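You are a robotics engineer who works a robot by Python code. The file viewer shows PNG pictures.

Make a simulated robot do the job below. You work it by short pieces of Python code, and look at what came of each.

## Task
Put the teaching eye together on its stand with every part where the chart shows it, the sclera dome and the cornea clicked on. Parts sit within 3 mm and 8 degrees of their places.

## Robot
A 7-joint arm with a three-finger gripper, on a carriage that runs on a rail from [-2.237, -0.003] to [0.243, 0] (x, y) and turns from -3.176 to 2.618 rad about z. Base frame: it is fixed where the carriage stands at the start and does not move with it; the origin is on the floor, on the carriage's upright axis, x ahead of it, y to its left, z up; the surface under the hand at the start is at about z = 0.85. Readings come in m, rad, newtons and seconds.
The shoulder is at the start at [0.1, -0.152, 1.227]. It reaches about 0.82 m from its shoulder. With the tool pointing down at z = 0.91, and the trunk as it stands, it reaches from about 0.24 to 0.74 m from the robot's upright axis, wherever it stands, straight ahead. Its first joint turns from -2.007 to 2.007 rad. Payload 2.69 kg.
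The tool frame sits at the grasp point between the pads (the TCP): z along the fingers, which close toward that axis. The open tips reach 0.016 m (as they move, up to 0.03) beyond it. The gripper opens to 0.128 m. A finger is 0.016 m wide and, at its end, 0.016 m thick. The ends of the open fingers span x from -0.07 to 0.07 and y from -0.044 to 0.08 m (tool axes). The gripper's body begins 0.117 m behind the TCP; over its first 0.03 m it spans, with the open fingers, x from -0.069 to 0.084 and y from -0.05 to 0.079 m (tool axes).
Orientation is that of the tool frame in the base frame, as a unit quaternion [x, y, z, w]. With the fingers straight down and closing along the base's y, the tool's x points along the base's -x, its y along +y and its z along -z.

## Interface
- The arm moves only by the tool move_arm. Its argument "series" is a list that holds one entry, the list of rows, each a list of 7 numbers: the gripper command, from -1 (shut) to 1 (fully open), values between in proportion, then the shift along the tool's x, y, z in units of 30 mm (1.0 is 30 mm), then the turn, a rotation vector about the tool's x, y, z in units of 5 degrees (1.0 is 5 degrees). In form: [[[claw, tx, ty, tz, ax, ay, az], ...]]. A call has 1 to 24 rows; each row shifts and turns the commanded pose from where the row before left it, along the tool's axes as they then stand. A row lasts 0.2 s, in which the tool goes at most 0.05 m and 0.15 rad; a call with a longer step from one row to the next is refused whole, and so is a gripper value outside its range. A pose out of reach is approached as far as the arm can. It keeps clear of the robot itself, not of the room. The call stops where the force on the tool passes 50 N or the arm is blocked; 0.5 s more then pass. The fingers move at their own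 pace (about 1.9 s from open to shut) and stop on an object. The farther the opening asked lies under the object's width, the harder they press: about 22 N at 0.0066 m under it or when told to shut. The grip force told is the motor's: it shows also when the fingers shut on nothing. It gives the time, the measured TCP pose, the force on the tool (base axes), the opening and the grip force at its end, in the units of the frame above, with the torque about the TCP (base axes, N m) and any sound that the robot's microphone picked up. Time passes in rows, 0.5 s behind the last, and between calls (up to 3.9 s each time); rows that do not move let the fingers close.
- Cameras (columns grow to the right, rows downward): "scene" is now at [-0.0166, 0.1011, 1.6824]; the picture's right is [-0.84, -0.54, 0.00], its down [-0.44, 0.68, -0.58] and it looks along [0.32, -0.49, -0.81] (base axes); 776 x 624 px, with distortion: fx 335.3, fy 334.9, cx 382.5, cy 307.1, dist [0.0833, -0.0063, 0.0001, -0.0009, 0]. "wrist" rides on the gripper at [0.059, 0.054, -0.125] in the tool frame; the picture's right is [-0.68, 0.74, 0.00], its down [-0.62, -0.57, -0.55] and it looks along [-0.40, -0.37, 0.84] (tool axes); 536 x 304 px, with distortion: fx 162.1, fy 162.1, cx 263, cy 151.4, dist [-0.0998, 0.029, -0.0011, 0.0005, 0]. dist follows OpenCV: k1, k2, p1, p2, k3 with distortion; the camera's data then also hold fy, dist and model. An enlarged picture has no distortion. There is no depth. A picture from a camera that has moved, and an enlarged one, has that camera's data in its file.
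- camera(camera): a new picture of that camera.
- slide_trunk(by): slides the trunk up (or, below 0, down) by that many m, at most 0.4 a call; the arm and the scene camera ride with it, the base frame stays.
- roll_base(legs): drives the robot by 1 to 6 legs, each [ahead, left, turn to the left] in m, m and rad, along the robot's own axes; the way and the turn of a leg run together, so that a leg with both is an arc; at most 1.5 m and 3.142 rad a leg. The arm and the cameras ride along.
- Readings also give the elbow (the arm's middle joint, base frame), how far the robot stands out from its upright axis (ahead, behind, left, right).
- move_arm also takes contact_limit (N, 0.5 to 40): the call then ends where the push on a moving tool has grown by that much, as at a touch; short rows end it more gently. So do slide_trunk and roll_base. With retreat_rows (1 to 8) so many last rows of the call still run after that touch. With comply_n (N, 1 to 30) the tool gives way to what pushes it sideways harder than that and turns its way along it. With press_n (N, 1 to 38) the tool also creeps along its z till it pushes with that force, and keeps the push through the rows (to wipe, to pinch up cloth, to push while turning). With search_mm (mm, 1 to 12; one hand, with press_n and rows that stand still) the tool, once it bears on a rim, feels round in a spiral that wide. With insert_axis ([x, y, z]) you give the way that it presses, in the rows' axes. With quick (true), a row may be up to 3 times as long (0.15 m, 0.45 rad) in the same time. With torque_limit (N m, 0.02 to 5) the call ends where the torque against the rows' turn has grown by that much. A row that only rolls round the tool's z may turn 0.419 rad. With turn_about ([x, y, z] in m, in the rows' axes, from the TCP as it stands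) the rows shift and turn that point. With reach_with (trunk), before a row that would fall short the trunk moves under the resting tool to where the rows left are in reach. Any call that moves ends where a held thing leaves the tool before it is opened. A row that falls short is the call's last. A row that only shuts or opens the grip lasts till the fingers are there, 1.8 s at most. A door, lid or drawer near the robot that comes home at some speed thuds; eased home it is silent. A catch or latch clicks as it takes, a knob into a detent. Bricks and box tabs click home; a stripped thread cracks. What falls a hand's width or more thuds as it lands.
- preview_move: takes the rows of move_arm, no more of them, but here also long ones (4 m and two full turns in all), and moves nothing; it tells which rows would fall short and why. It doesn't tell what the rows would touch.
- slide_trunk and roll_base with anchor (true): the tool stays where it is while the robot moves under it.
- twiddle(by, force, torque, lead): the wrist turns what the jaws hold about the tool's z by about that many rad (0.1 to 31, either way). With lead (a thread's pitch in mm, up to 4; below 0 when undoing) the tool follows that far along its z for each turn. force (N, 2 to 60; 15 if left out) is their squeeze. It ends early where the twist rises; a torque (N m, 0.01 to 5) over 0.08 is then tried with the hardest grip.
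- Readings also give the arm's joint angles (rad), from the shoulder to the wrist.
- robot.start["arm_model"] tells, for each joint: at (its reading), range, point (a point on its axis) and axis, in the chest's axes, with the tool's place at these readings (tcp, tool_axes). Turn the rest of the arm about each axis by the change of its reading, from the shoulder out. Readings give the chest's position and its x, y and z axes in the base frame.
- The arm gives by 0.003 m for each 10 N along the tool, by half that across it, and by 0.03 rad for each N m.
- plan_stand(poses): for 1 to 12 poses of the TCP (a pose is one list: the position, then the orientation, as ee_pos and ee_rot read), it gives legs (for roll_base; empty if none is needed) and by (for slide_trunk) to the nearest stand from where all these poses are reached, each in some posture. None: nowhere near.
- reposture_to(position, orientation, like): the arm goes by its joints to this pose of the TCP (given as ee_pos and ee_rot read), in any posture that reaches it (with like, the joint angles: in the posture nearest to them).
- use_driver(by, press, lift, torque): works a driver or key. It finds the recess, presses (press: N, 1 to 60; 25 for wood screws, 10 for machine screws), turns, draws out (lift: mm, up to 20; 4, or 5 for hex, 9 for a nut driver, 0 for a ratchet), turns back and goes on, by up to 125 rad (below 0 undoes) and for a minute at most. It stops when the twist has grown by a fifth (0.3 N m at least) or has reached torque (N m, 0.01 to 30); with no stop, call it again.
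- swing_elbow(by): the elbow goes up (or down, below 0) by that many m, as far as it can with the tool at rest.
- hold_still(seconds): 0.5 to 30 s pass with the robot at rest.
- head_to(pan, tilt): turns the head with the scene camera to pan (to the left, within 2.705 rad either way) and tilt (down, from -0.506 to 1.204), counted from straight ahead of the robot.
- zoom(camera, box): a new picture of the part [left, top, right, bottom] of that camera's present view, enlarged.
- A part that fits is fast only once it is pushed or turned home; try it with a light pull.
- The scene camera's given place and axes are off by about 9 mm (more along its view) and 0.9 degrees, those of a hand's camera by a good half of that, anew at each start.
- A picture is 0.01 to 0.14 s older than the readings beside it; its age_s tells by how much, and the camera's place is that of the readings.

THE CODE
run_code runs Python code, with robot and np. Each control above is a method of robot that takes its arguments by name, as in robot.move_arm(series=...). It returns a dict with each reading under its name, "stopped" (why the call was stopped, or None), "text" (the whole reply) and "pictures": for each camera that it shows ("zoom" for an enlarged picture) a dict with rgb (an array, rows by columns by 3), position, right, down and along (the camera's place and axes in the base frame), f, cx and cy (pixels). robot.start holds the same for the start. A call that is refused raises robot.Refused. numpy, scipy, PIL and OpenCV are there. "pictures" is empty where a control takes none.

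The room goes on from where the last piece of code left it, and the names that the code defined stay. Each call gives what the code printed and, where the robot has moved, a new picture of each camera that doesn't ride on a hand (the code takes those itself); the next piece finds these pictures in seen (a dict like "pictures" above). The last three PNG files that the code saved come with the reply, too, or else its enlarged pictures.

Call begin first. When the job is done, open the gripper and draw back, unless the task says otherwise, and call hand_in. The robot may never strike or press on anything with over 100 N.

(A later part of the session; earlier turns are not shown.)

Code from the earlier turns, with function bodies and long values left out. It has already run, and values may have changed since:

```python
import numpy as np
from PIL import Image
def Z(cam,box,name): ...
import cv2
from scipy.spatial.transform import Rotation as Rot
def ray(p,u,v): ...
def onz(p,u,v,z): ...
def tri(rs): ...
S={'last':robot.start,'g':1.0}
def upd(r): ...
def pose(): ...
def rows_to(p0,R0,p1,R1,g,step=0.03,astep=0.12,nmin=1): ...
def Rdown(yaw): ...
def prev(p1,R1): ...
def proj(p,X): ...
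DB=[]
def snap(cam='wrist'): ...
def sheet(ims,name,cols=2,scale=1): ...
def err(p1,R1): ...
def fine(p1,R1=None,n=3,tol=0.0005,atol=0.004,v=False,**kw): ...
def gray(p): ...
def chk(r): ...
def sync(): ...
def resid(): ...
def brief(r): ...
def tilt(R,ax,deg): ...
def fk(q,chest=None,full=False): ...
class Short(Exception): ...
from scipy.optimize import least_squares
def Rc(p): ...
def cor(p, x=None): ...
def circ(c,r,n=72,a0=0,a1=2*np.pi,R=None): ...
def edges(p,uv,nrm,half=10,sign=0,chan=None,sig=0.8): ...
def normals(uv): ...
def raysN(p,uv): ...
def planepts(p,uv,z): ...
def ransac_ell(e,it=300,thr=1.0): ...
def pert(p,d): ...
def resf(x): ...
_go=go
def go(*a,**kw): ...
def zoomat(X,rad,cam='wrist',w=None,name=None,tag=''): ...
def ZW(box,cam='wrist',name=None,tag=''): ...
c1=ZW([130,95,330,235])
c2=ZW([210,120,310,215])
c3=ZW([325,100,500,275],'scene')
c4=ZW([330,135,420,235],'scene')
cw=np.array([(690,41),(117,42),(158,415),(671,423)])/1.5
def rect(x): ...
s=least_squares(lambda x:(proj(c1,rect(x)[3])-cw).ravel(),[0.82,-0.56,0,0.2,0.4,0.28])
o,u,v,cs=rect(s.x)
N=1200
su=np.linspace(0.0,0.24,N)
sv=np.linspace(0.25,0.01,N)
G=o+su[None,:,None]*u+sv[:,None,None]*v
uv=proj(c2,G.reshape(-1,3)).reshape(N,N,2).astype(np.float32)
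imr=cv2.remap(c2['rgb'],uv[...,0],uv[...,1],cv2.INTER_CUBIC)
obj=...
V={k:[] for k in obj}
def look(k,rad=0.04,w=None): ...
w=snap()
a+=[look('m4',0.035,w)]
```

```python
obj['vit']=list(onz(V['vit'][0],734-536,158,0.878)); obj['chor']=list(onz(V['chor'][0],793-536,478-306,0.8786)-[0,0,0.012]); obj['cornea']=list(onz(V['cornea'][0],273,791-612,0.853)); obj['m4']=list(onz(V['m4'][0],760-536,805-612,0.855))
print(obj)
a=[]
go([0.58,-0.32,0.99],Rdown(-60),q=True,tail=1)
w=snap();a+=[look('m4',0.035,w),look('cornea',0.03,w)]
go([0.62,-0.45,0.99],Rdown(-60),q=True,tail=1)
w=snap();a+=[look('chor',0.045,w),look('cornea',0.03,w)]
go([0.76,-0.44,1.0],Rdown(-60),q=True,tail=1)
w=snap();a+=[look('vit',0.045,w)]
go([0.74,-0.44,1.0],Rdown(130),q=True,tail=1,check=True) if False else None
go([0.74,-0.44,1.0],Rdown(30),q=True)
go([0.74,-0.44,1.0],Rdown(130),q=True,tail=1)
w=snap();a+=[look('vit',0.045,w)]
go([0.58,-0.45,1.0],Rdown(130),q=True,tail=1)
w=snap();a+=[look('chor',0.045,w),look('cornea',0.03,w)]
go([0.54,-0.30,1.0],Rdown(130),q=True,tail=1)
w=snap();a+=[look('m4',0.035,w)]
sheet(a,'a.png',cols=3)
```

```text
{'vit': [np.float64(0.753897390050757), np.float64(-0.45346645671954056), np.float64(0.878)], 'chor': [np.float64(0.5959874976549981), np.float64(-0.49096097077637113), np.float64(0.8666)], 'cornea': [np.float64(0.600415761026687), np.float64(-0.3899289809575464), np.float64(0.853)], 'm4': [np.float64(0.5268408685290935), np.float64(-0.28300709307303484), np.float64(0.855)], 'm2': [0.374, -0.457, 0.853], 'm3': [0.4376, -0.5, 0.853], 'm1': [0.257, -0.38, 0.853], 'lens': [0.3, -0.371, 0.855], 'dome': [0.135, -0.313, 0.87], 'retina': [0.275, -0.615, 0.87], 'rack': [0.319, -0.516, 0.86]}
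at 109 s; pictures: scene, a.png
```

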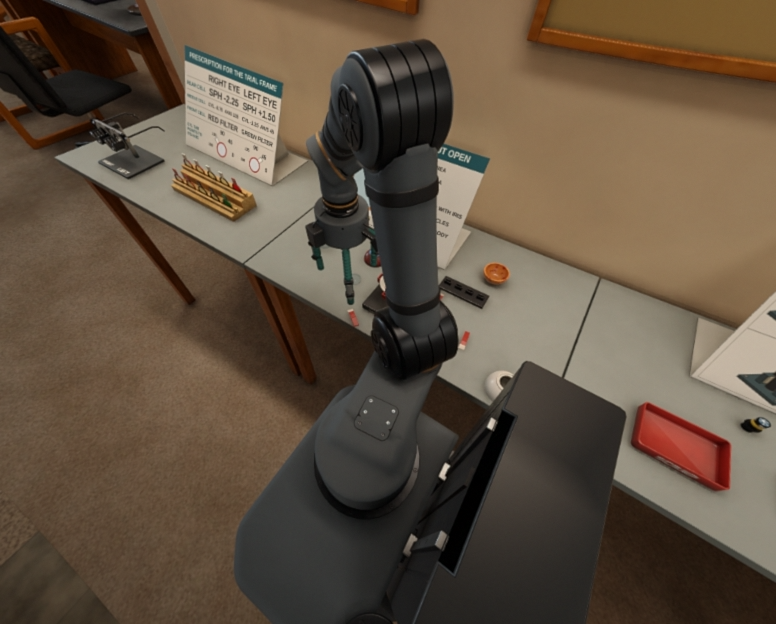

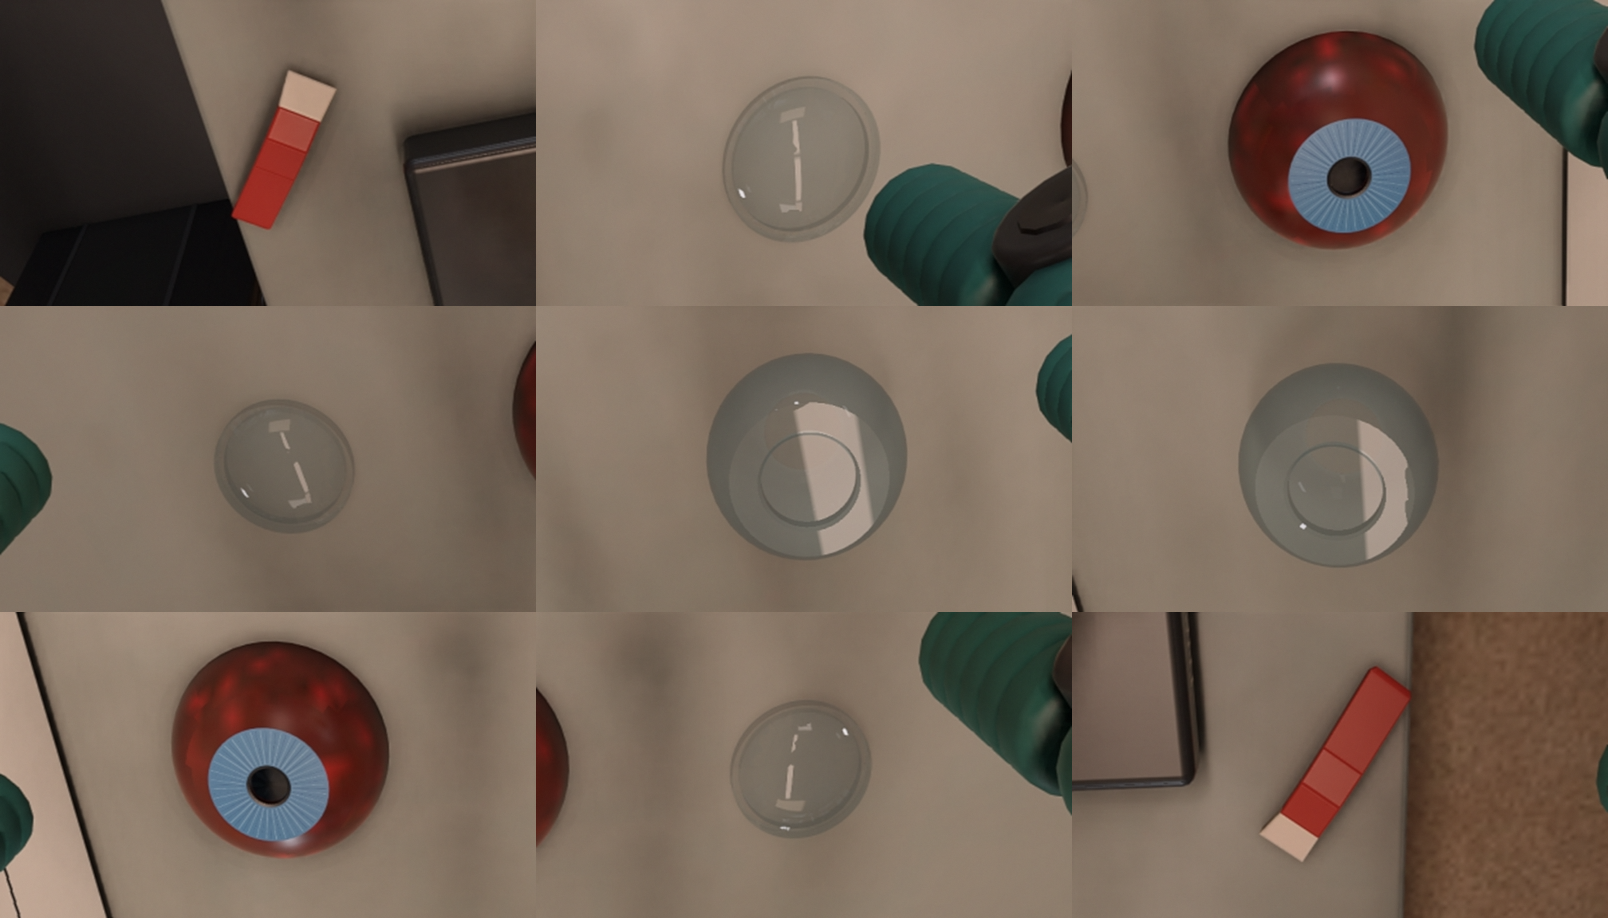

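```python
def T(ps,uvs):
    x,e=tri([ray(p,*uv) for p,uv in zip(ps,uvs)]); print(x,np.round(np.array(e)*1000,2)); return x
m=V['m4']
print('tipA');T(m,[(829-536,883-612),(336,89),(1259-1072,834-612)])
print('tipB');T(m,[(857-536,841-612),(289,70),(1303-1072,862-612)])
print('baseA');T(m,[(661-536,767-612),(269,229),(1372-1072,670-612)])
print('baseB');T(m,[(686-536,728-612),(232,216),(1410-1072,697-612)])
print('k1A');T(m,[(799-536,866-612),(323,122),(1281-1072,813-612)])
print('k1B');T(m,[(823-536,829-612),(279,105),(1318-1072,838-612)])
print('k3A');T(m,[(734-536,824-612),(294,181),(1324-1072,748-612)])
print('k3B');T(m,[(757-536,787-612),(254,167),(1361-1072,773-612)])
print('pupil');T(V['chor'],[(793-536,478-306),(1349-1072,176),(268,784-612)])
print('vit');T(V['vit'],[(734-536,158),(807-536,456-306),(1338-1072,465-306)])
print('cornea');T(V['cornea'],[(273,791-612),(801-536,158),(284,466-306),(801-536,769-612)])
sheet([cv2.resize(p['rgb'][20:290,100:400],None,fx=2,fy=2,interpolation=cv2.INTER_CUBIC) for p in m],'a.png',cols=3)
```

```text
tipA
[ 0.5443 -0.306   0.8523] [0.5  0.32 0.41]
tipB
[ 0.5527 -0.2939  0.8523] [0.49 0.34 0.4 ]
baseA
[ 0.5017 -0.2743  0.8536] [0.65 0.11 0.62]
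baseB
[ 0.5089 -0.2643  0.8535] [0.31 0.17 0.34]
k1A
[ 0.5368 -0.2998  0.8566] [0.71 0.81 0.56]
k1B
[ 0.5442 -0.2892  0.8565] [0.79 0.18 0.65]
k3A
[ 0.5199 -0.2875  0.8582] [0.31 0.26 0.18]
k3B
[ 0.5269 -0.2774  0.8583] [0.06 0.27 0.29]
pupil
[ 0.5954 -0.4921  0.8769] [0.51 0.49 0.44]
vit
[ 0.7547 -0.4551  0.8742] [0.78 0.9  0.7 ]
cornea
[ 0.6001 -0.3905  0.8513] [0.38 1.01 1.07 1.01]
at 109 s; pictures: a.png
```

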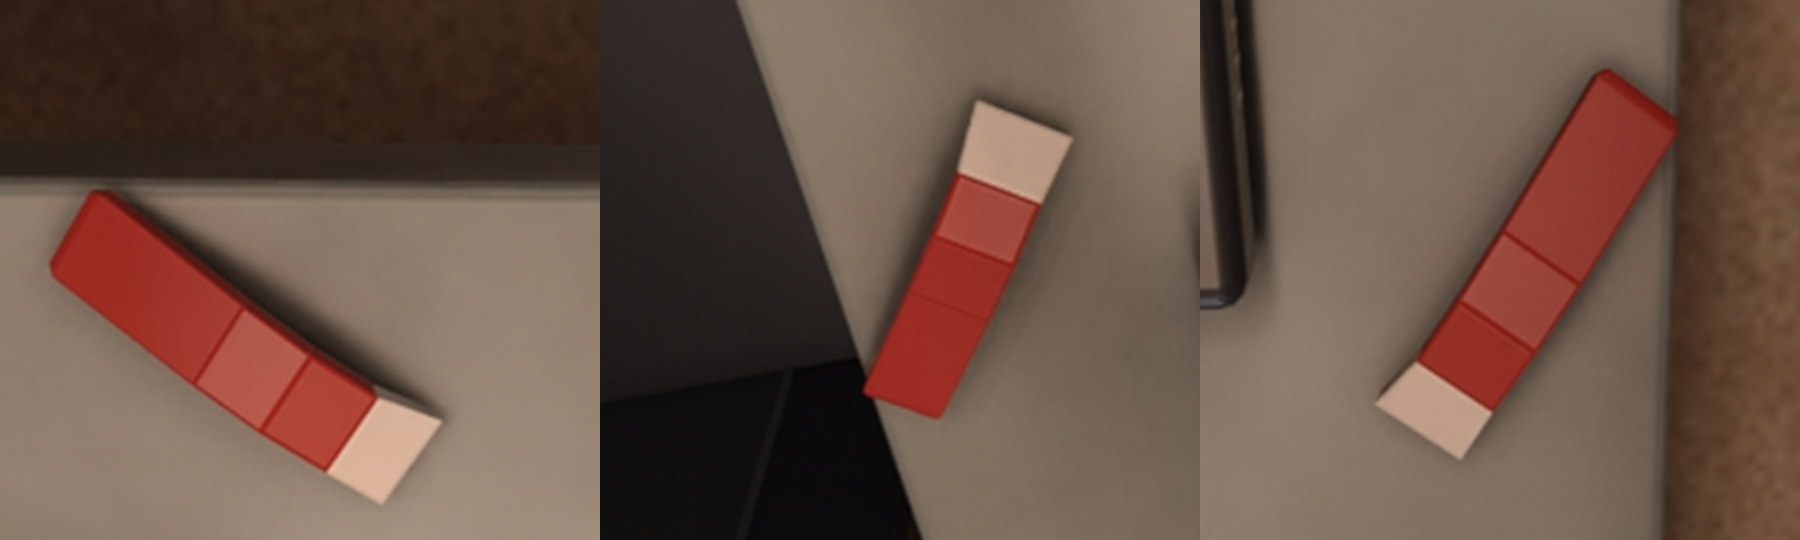

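```python
obj['vit']=[0.7547,-0.4551,0.876];obj['chor']=[0.5954,-0.4921,0.865];obj['cornea']=[0.6001,-0.3905,0.852]
a=[]
go([0.45,-0.40,1.03],Rdown(90),q=True)
go([0.38,-0.47,1.0],Rdown(43),q=True,tail=1)
w=snap();a+=[w,look('m2',0.04,w),look('m3',0.04,w)]
go([0.29,-0.58,1.0],Rdown(0),q=True,tail=1)
w=snap();a+=[w,look('retina',0.05,w),look('rack',0.07,w)]
go([0.27,-0.40,1.0],Rdown(0),q=True,tail=1)
w=snap();a+=[w,look('m1',0.04,w),look('lens',0.03,w)]
print(S['last']['joint angles'])
sheet(a,'a.png',cols=3)
```

```text
[1.686, -0.148, 0.094, 2.318, -0.223, 0.846, -0.187]
at 116 s; pictures: scene, a.png
```

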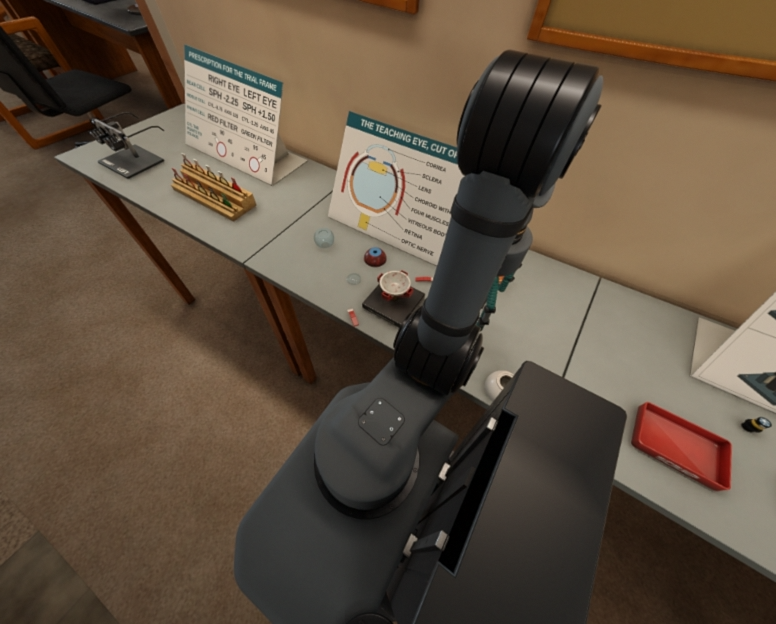

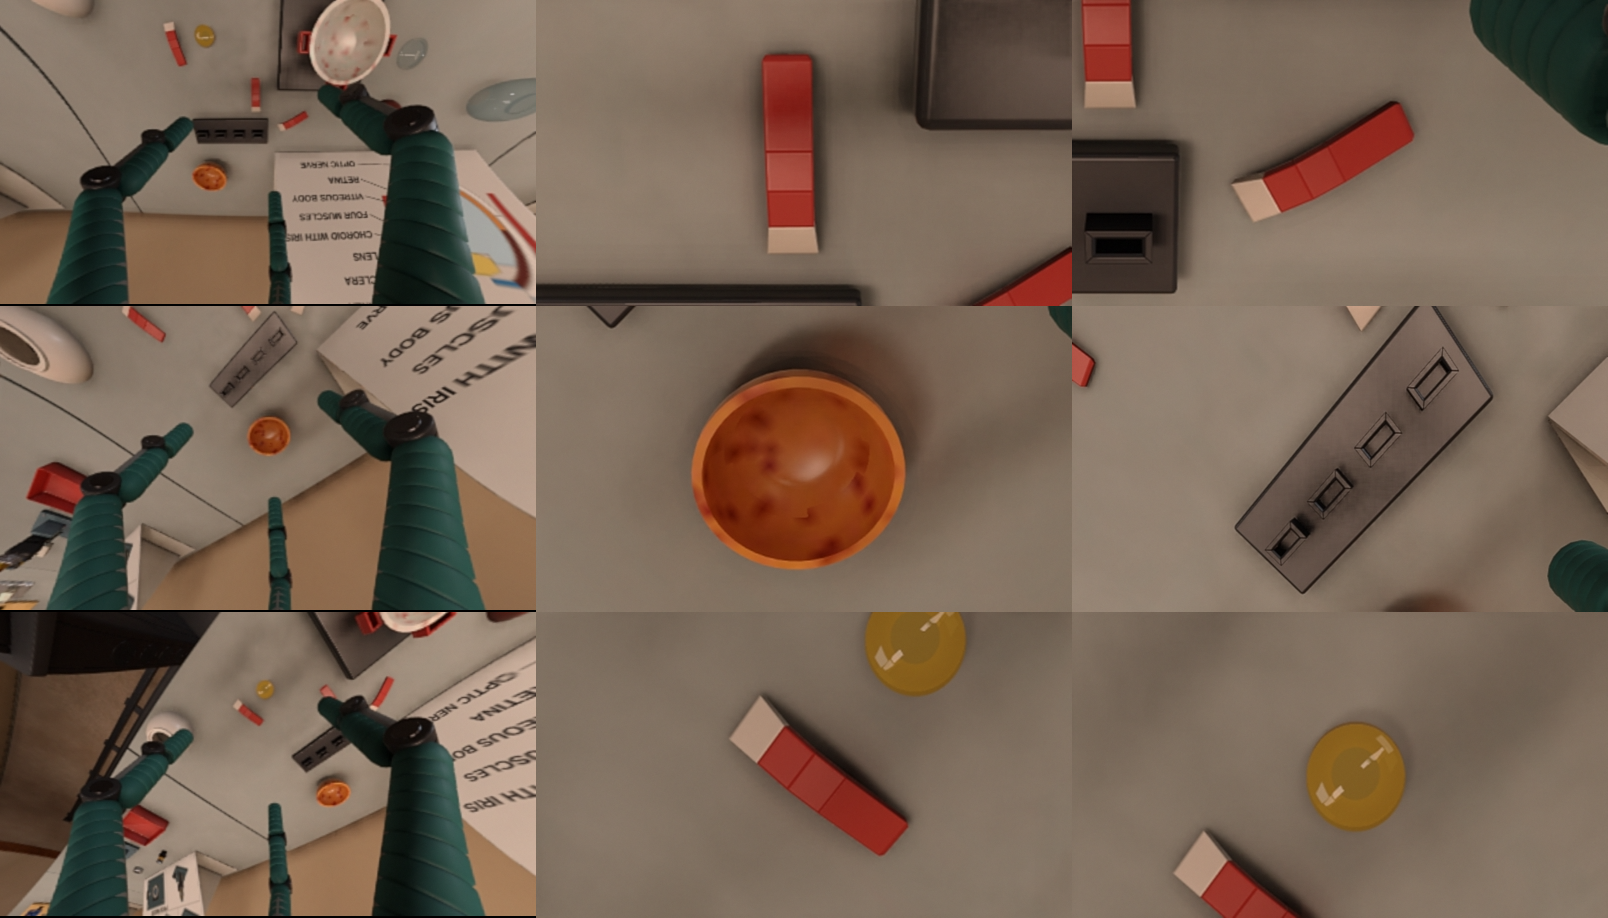

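```python
obj['m2']=list(onz(V['m2'][0],790-536,153,0.857));obj['m3']=list(onz(V['m3'][0],1325-1072,163,0.857));obj['m1']=list(onz(V['m1'][0],820-536,775-612,0.857));obj['lens']=list(onz(V['lens'][0],1356-1072,776-612,0.854));obj['retina']=list(onz(V['retina'][0],798-536,469-306,0.88))
a=[]
go([0.29,-0.42,1.0],Rdown(-80),q=True,tail=1)
w=snap();a+=[look('m1',0.04,w),look('lens',0.03,w)]
go([0.29,-0.59,1.0],Rdown(-80),q=True,tail=1)
w=snap();a+=[look('retina',0.05,w)]
go([0.39,-0.46,1.01],Rdown(-80),q=True,tail=1)
w=snap();a+=[look('m2',0.04,w),look('m3',0.04,w),look('rack',0.07,w)]
go([0.39,-0.46,1.01],Rdown(30),q=True)
go([0.38,-0.46,1.01],Rdown(140),q=True,tail=1)
w=snap();a+=[look('m2',0.04,w),look('m3',0.04,w)]
go([0.27,-0.58,1.0],Rdown(140),q=True,tail=1)
w=snap();a+=[look('retina',0.05,w),look('rack',0.07,w)]
go([0.27,-0.40,1.0],Rdown(140),q=True,tail=1)
w=snap();a+=[look('m1',0.04,w),look('lens',0.03,w)]
print(S['last']['joint angles'])
sheet(a,'a.png',cols=3)
```

```text
[1.751, -0.251, 0.099, 2.307, -0.225, 0.855, -2.595]
at 133 s; pictures: scene, a.png
```

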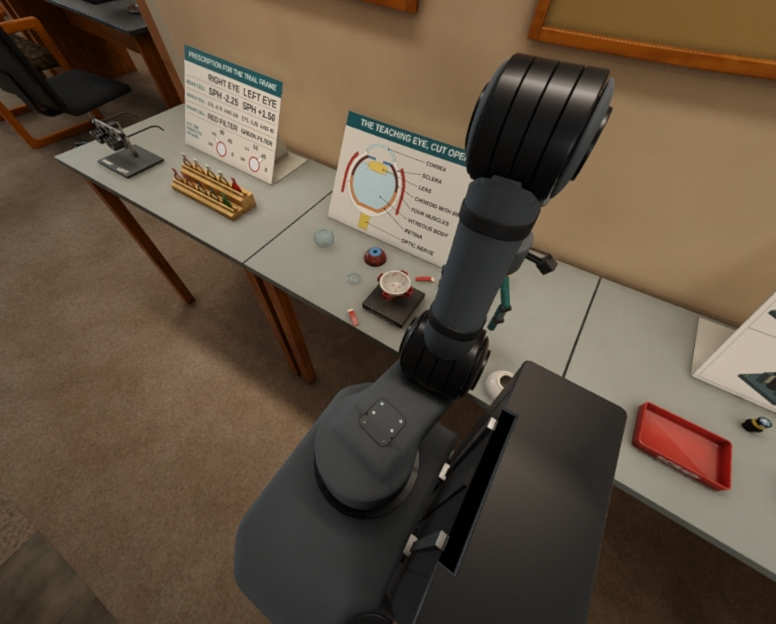

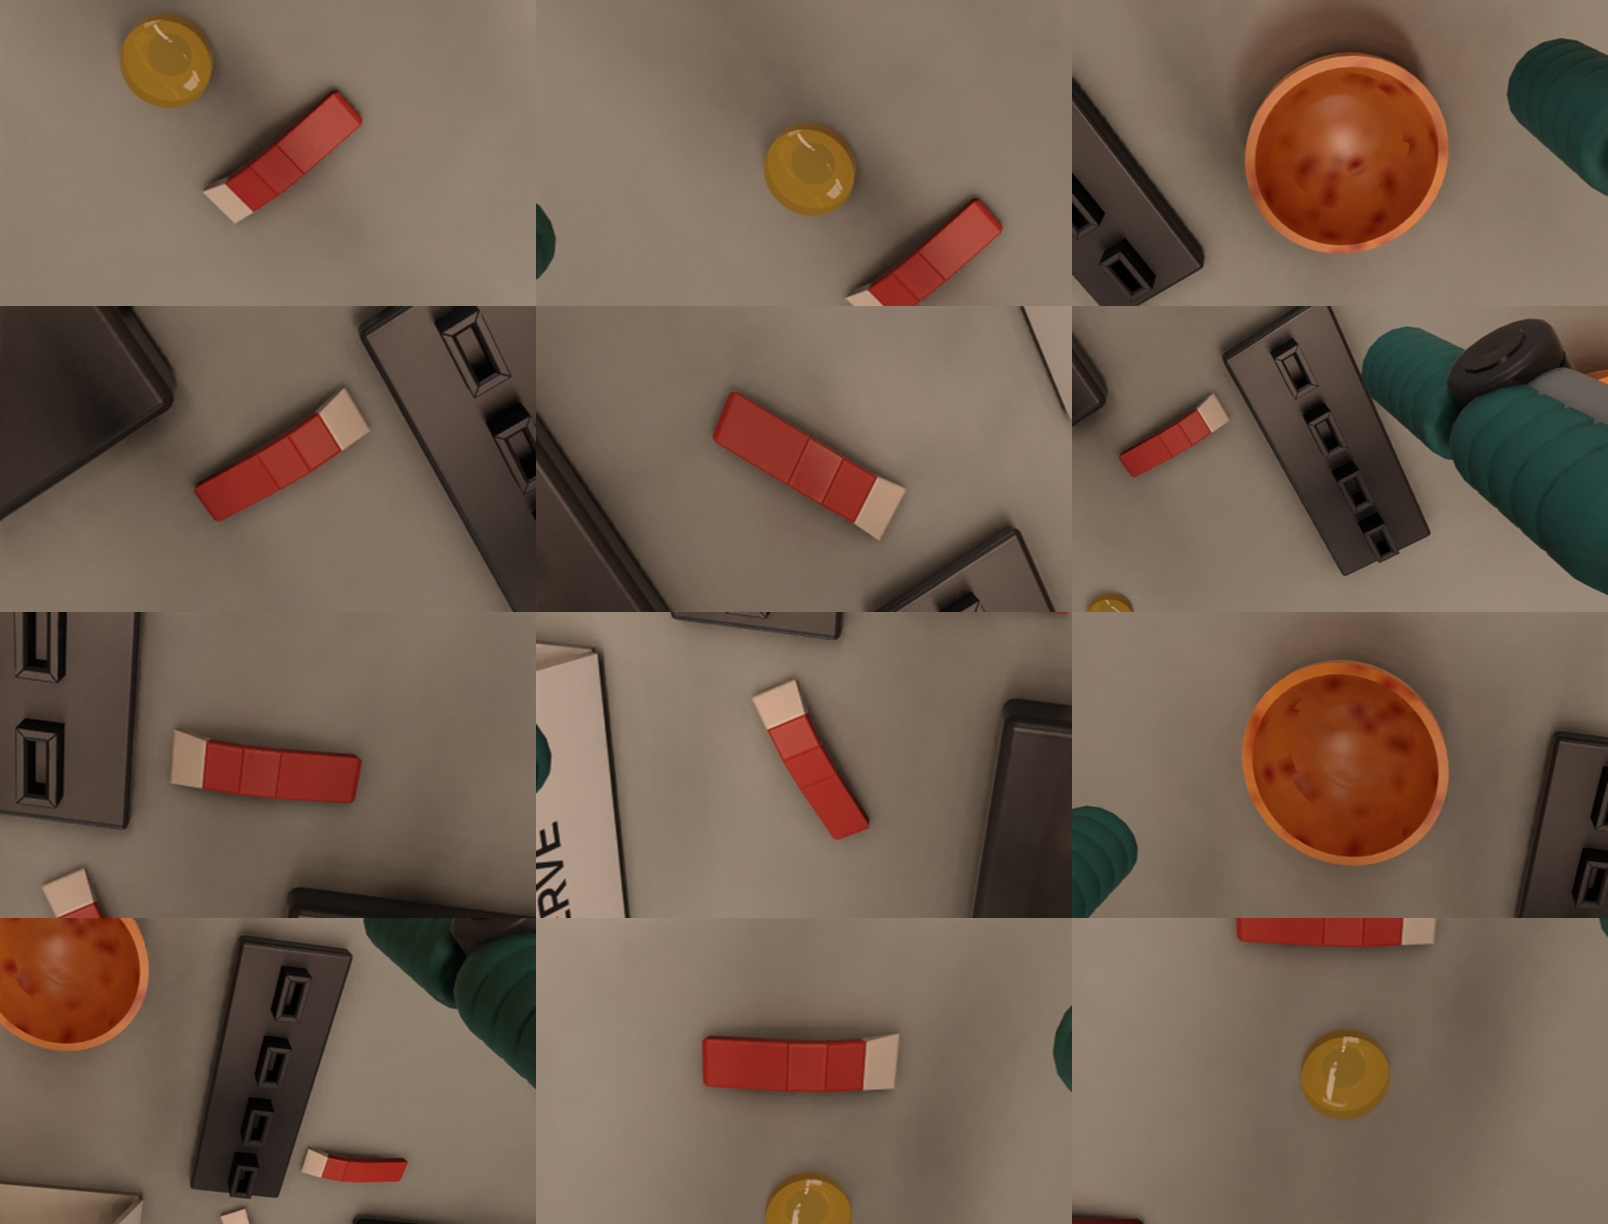

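```python
print('retina');obj['retina']=list(T(V['retina'],[(798-536,469-306),(1346-1072,153),(1345-1072,762-612)]))
print('lens');obj['lens']=list(T(V['lens'],[(1356-1072,776-612),(810-536,169),(1345-1072,1074-918)]))
go([0.30,-0.40,1.08],Rdown(60),q=True)
r=upd(robot.head_to(pan=0.0,tilt=0.6))
```

```text
retina
[ 0.2734 -0.6134  0.8744] [0.28 0.59 0.62]
lens
[ 0.3008 -0.3735  0.8549] [1.08 0.66 0.61]
at 138 s; pictures: scene
```

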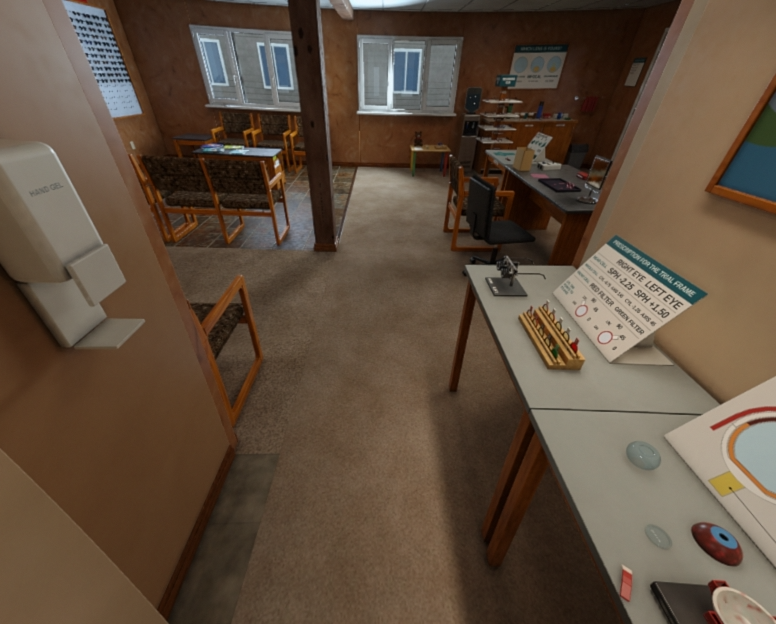

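```python
def Rzy(z,y):
    z=np.array(z,float);z/=np.linalg.norm(z);y=np.array(y,float);y-=z*(y@z);y/=np.linalg.norm(y);return Rot.from_matrix(np.c_[np.cross(y,z),y,z])
go([0.50,-0.30,1.15],Rdown(60),q=True)
go([0.66,-0.05,1.25],Rdown(90),q=True)
print(S['last']['joint angles'],seen['scene']['position'])
cam=np.array(seen['scene']['position']);P=np.array([0.66,0.10,1.28]);d=P-cam;d/=np.linalg.norm(d)
zt=np.cross(d,[0,1,0]);zt*=-np.sign(zt[2])
Rv=Rzy(zt,[0,1,0]);print(Rv.as_matrix())
go(P,Rv,tail=1)
```

```text
[0.311, -0.311, -0.073, 1.379, -0.862, 2.327, -0.86] [0.2601 0.1684 1.6133]
[[-0.7682  0.     -0.6402]
 [ 0.      1.      0.    ]
 [ 0.6402  0.     -0.7682]]
Traceback (most recent call last):
  File "code28", line 10, in <module>
    go(P,Rv,tail=1)
    ~~^^^^^^^^^^^^^
  File "code19", line 4, in go
    r=_go(*a,**kw)
  File "code16", line 10, in go
    if 'every row is in reach' not in pr['text']: raise Short(pr['text'])
                                                  ^^^^^^^^^^^^^^^^^^^^^^^
Short: would fall short: row 2, 3, 4, 5 (row 2: joint 6 at its end (1 is at the shoulder); short by 0.019 m and 0.087 rad; the last pose is in reach with the trunk moved by 0.15 m; with reach_with the robot looks for a place from which the rows are in reach)
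at 143 s; pictures: scene
```

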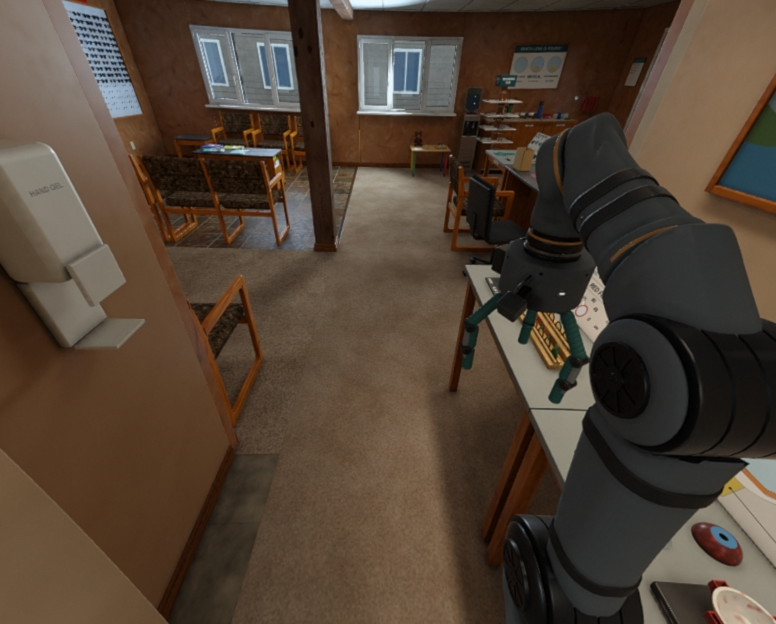

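```python
P=np.array([0.62,0.17,1.30]);d=P-cam;d/=np.linalg.norm(d)
yv=np.cross(d,[0,1,0]); yv*=np.sign(yv[2])
Rv=Rzy([0,1,0],yv);print(Rv.as_matrix())
go(P,Rv,tail=1);print(S['last']['joint angles'])
```

```text
[[-0.7542  0.6566  0.    ]
 [ 0.     -0.      1.    ]
 [ 0.6566  0.7542  0.    ]]
t 146.1 pos [0.6192 0.1686 1.2991] z [-0.002  1.     0.002] y [ 0.657 -0.     0.754] F [-0.3, 0.2, -0.2] T [0.0, 0.0, -0.04] open 0.1281 gf 0.2 stop None
   resid mm [-0.8 -1.4 -0.9] deg [0.13 0.01 0.12]
[0.209, 0.185, -0.093, 2.431, 0.407, 2.358, -0.972]
at 146 s; pictures: scene
```

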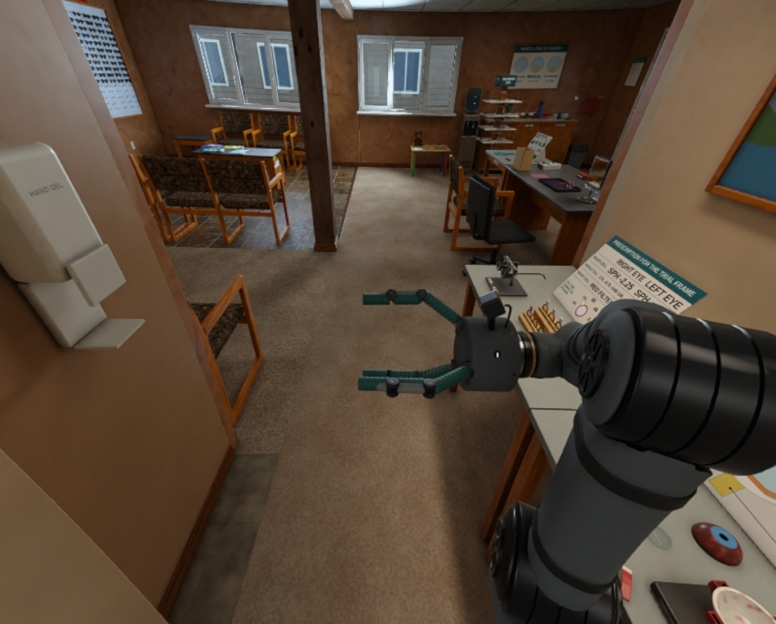

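```python
def gv(op): return float(np.clip(op/0.128*2-1,-1,1))
def grip(g,q=False):
    S['g']=g; r=upd(robot.move_arm(series=[[[float(g),0,0,0,0,0,0]]*2]))
    if not q: brief(r)
    return r
FG=[]
for g in (1,0.3,0,-0.4,-0.7,-0.85,-1):
    r=grip(g,q=True); r=upd(robot.hold_still(seconds=0.7)); print(g,r['opening'],r['gripper_force'])
    FG.append((g,r['opening'],ZW([340,280,520,410],'scene'),snap(),pose()))
sheet([FG[i][2] for i in (0,2,4,6)],'a.png',cols=2)
sheet([f[3] for f in FG],'b.png',cols=3)
```

```text
1 0.1281 0.0
0.3 0.0829 0.2
0 0.0639 0.1
-0.4 0.0378 0.1
-0.7 0.019 0.0
-0.85 0.0102 0.0
-1 0.0025 21.4
at 157 s; pictures: scene, a.png, b.png
```

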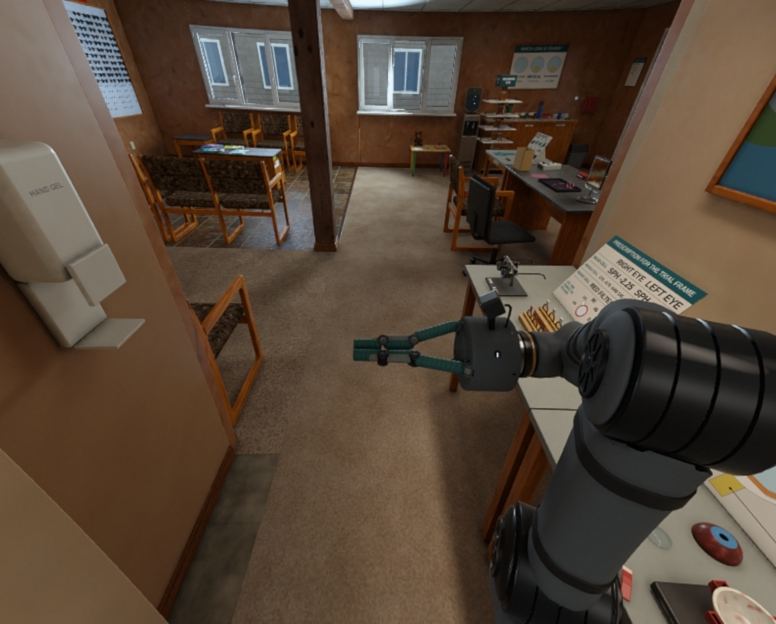

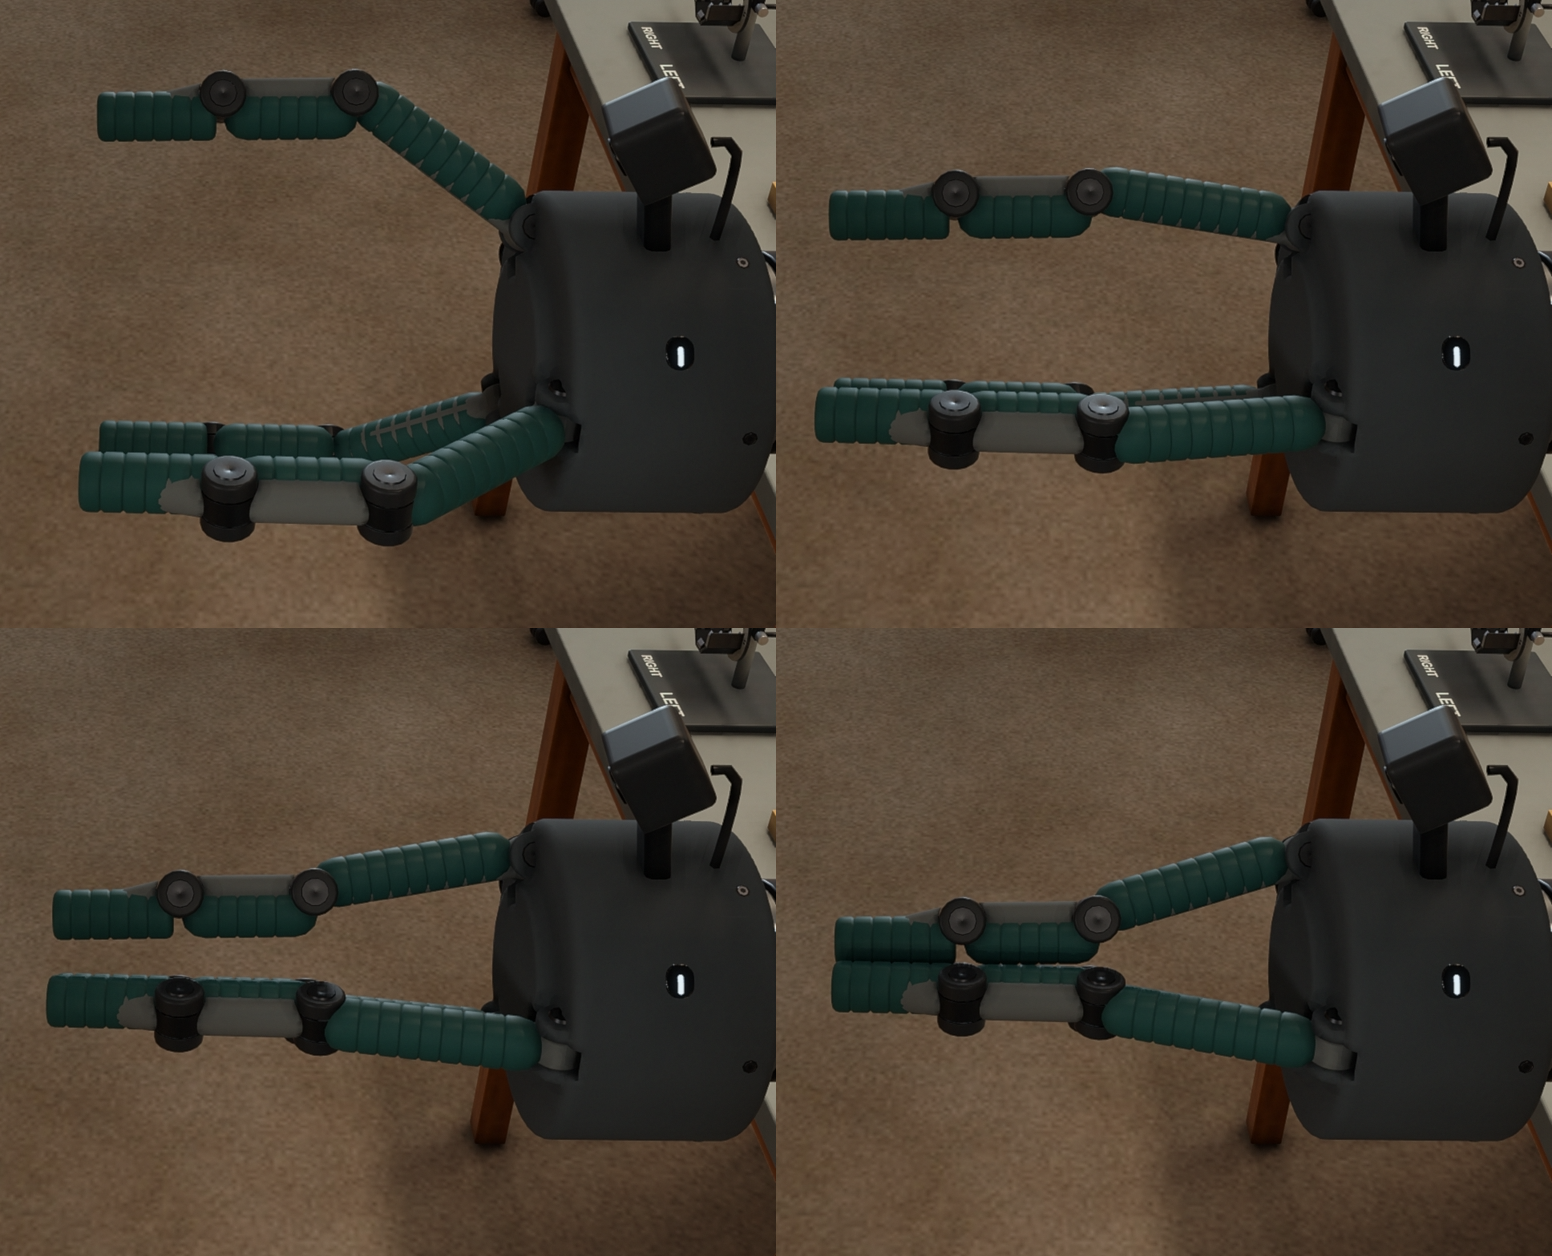

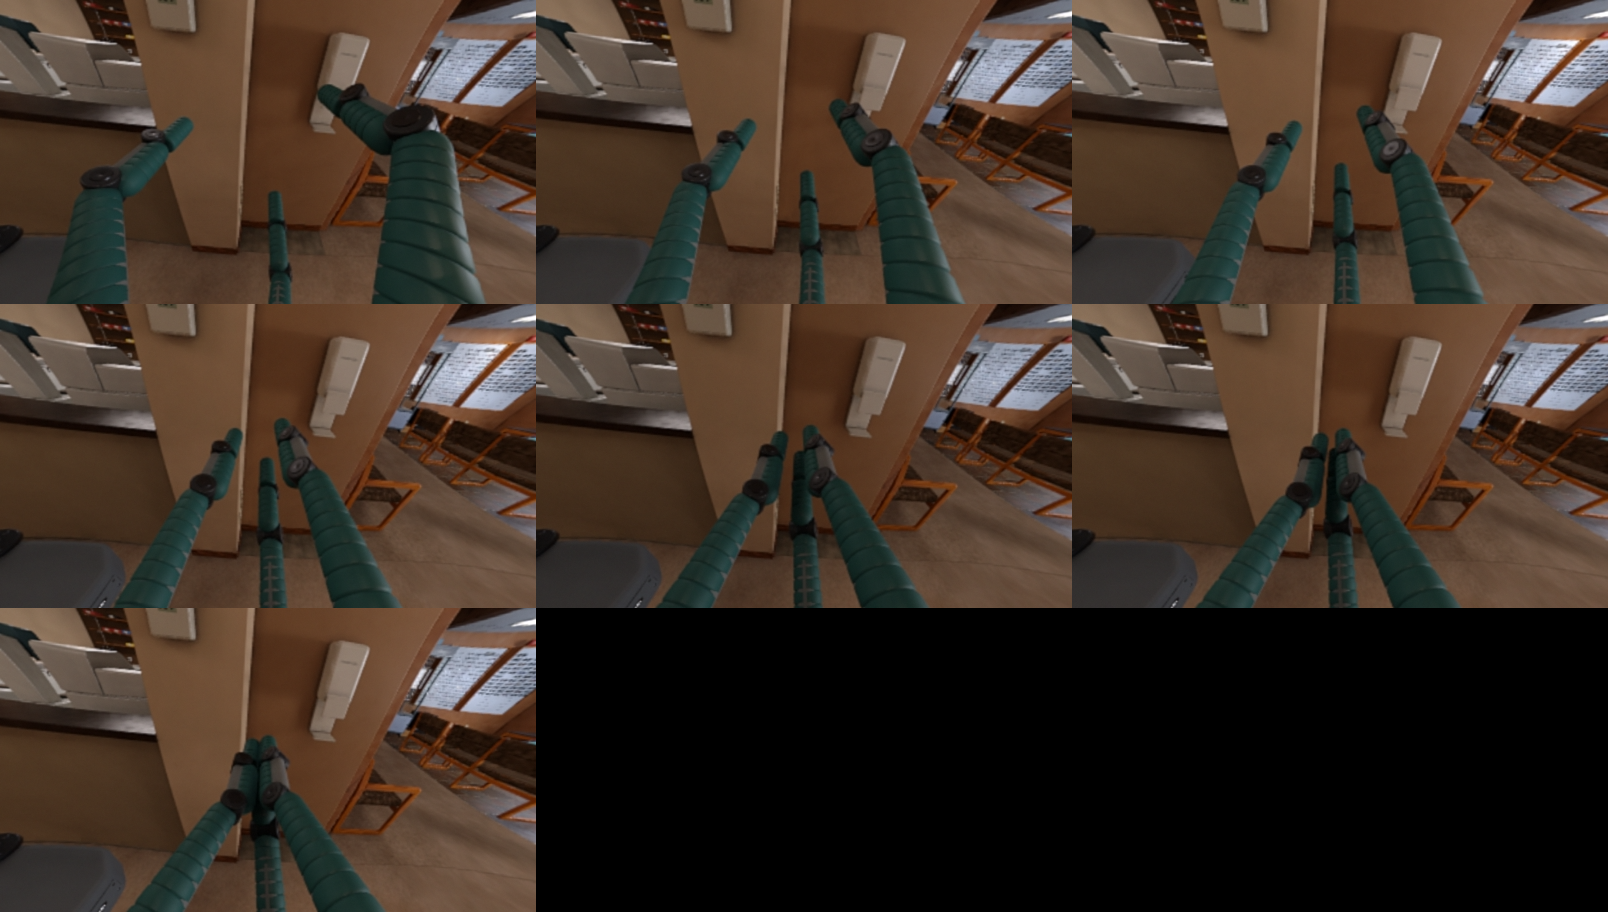

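```python
go([0.62,-0.10,1.22],Rdown(90),g=gv(0.085),q=True)
go([0.45,-0.36,1.10],Rdown(60),q=True)
r=upd(robot.head_to(pan=-1.0,tilt=0.95))
def fitcircle(ps,c,r,half=8,sign=0,chan=None,fixz=False,fixr=False,name=None,n=120,thr=0.8,it=2):
    c=np.array(c,float)
    for k in range(it):
        ob=[]
        for p in ps:
            uv=proj(p,circ(c,r,n));e,st=edges(p,uv,normals(uv),half=half if k==0 else max(3,half//2),sign=sign,chan=chan);ob.append(ransac_ell(e,thr=thr))
        def f(x):
            z_=c[2] if fixz else x[2]; r_=r if fixr else x[3]
            return np.concatenate([(np.linalg.norm(planepts(p,e,z_)[:,:2]-x[:2],axis=1)-r_)*1000 for p,e in zip(ps,ob)]+[[(x[2]-c[2])*1,(x[3]-r)*1]])
        s=least_squares(f,np.r_[c,r],x_scale=0.001,loss='soft_l1',f_scale=0.3)
        c=np.r_[s.x[:2],c[2] if fixz else s.x[2]];r=r if fixr else s.x[3]
    print('c',c,'r',round(r,4),'rms',round(float(np.sqrt(np.mean(s.fun**2))),2),[len(e) for e in ob])
    vis=[]
    for p,e in zip(ps,ob):
        im=p['rgb'].copy()
        for u,v in e: cv2.circle(im,(int(round(u)),int(round(v))),1,(0,255,0),-1)
        for u,v in proj(p,circ(c,r,36)): cv2.circle(im,(int(round(u)),int(round(v))),1,(0,0,255),-1)
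        vis.append(im)
    if name: sheet(vis,name,cols=min(3,len(vis)))
    return c,r,vis
c,r_,v1=fitcircle(V['retina'],[0.2734,-0.6134,0.8795],0.031,half=5,sign=1,chan=[1,0.5,0]);obj['retina']=c
c,r_,v2=fitcircle(V['chor'],[0.5954,-0.4921,0.877],0.017,half=8,sign=-1,chan=[0,0,1]);obj['chor']=c
c,r_,v3=fitcircle(V['vit'],[0.7547,-0.4551,0.895],0.0136,half=6);
sheet(v1+v2+v3,'a.png',cols=3)
```

```text
c [ 0.2736 -0.6127  0.8831] r 0.0306 rms 0.49 [120, 120, 109]
c [ 0.5955 -0.4918  0.878 ] r 0.0175 rms 0.33 [120, 120, 114]
c [ 0.754  -0.4551  0.8944] r 0.0134 rms 0.5 [95, 81, 85]
at 165 s; pictures: scene, a.png
```

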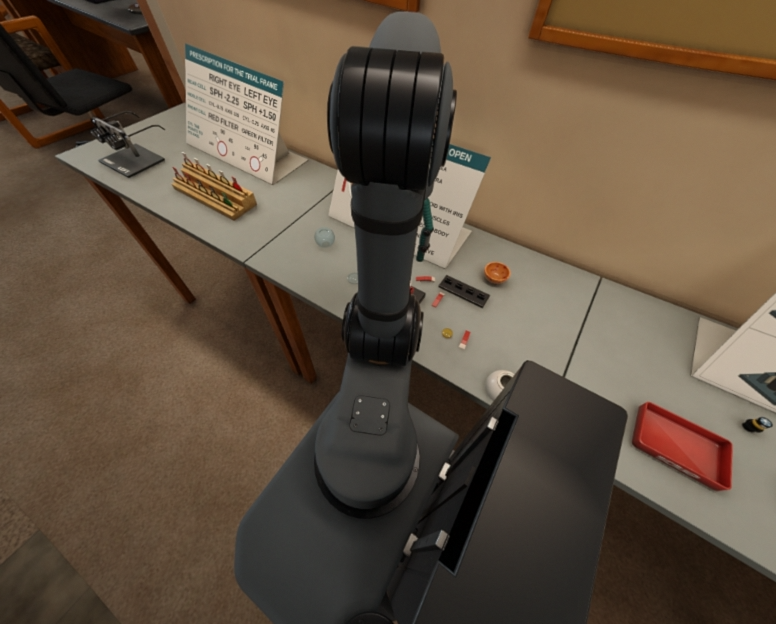

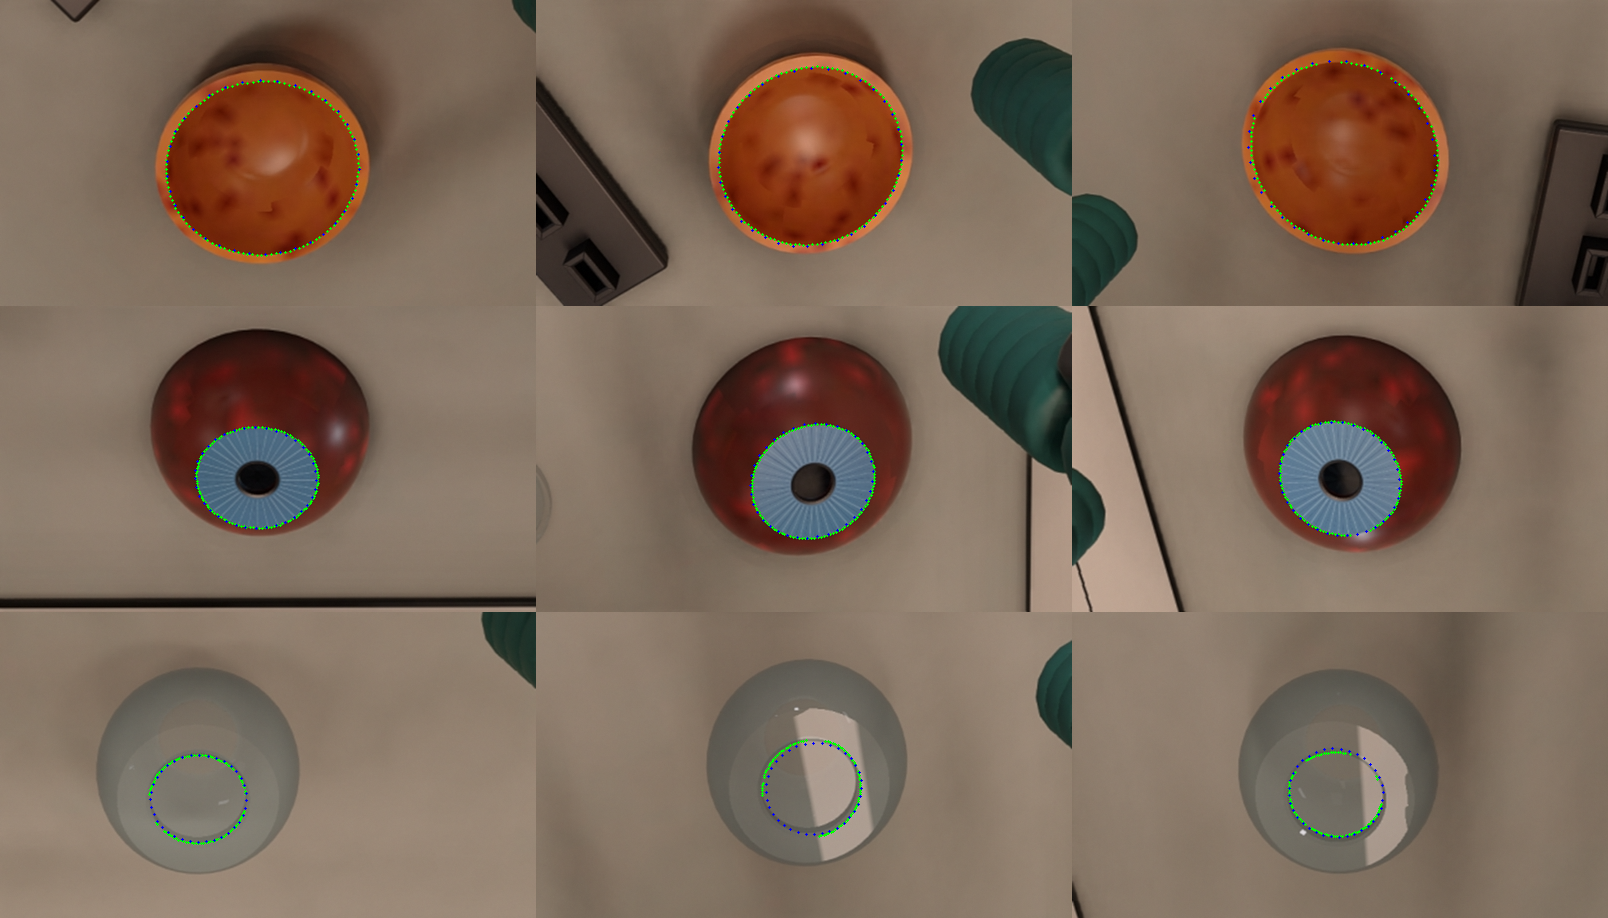

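```python
go([0.25,-0.46,1.03],Rdown(60),q=True)
go([0.19,-0.50,0.90],Rdown(60),g=gv(0.068),tail=3)
def touch(dz=0.03,lim=1.5,step=0.002,dirv=(0,0,-1),q=False):
    p=S['cp']+dz*np.array(dirv,float)
    r=_go(p,None,step=step,check=False,contact_limit=lim,q=q); return r
TZ={}
for op in (0.068,0.026,0.012):
    grip(gv(op),q=True); upd(robot.hold_still(seconds=0.5))
    go([0.19,-0.50,0.888],Rdown(60),q=True,tail=1)
    r=touch(0.012,1.5,0.001)
    r=upd(robot.hold_still(seconds=0.7)); brief(r); TZ[op]=(r['ee_pos'][2],r['mean force'])
    go([0.19,-0.50,0.895],Rdown(60),q=True)
print(TZ)
```

```text
t 168.9 pos [ 0.1898 -0.4999  0.8997] z [ 0.002 -0.001 -1.   ] y [0.499 0.867 0.001] F [-0.07, -0.39, -0.55] T [0.01, -0.04, 0.0] open 0.0685 gf 0.1 stop None
   resid mm [-0.2  0.1 -0.3] deg [-0.03 -0.11  0.09]
t 173.4 pos [ 0.1906 -0.5006  0.8796] z [ 0.  0. -1.] y [0.5   0.866 0.   ] F [0.2, 0.0, 0.4] T [0.0, 0.03, 0.0] open 0.0685 gf 0.2 stop stopped in row 12: the force on the tool changed by as much as was asked; the commanded pose now lies on the row's line, as far along as the tool got
   | stopped in row 12: the force on the tool changed by as much as was asked; the commanded pose now lies on the row's line, as far along as the tool got
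   resid mm [ 0.3 -0.5  3.5] deg [ 0.01  0.03 -0.01]
   (synced)
t 174.1 pos [ 0.1905 -0.5006  0.8796] z [ 0.  0. -1.] y [0.5   0.866 0.   ] F [-0.02, -0.21, -0.12] T [-0.03, -0.03, 0.03] open 0.0685 gf 0.0 stop None
t 179.7 pos [ 0.1894 -0.4988  0.8796] z [ 0.  0. -1.] y [0.5   0.866 0.   ] F [-0.5, -0.4, 1.1] T [0.0, 0.03, 0.03] open 0.0261 gf 0.1 stop stopped in row 11: the force on the tool changed by as much as was asked; the commanded pose now lies on the row's line, as far along as the tool got
   | stopped in row 11: the force on the tool changed by as much as was asked; the commanded pose now lies on the row's line, as far along as the tool got
   resid mm [-0.6  1.2  3.8] deg [ 0.    0.   -0.01]
   (synced)
t 180.4 pos [ 0.1894 -0.4989  0.8796] z [ 0.  0. -1.] y [0.5   0.866 0.   ] F [0.39, 0.2, -0.12] T [0.02, 0.01, -0.01] open 0.0261 gf 0.0 stop None
t 186.1 pos [ 0.1903 -0.5005  0.8777] z [ 0.  0. -1.] y [0.5   0.866 0.   ] F [0.6, -0.3, 0.4] T [0.0, 0.03, -0.03] open 0.0119 gf 0.1 stop stopped in row 13: the force on the tool changed by as much as was asked; the commanded pose now lies on the row's line, as far along as the tool got
   | stopped in row 13: the force on the tool changed by as much as was asked; the commanded pose now lies on the row's line, as far along as the tool got
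   resid mm [ 0.1 -0.2  1.6] deg [ 0.    0.   -0.01]
   (synced)
t 186.8 pos [ 0.1903 -0.5005  0.8777] z [ 0.  0. -1.] y [0.5   0.866 0.   ] F [0.01, 0.07, 0.38] T [0.03, -0.01, 0.03] open 0.0119 gf 0.0 stop None
{0.068: (0.8796, [-0.02, -0.21, -0.12]), 0.026: (0.8796, [0.39, 0.2, -0.12]), 0.012: (0.8777, [0.01, 0.07, 0.38])}
at 187 s; pictures: scene
```

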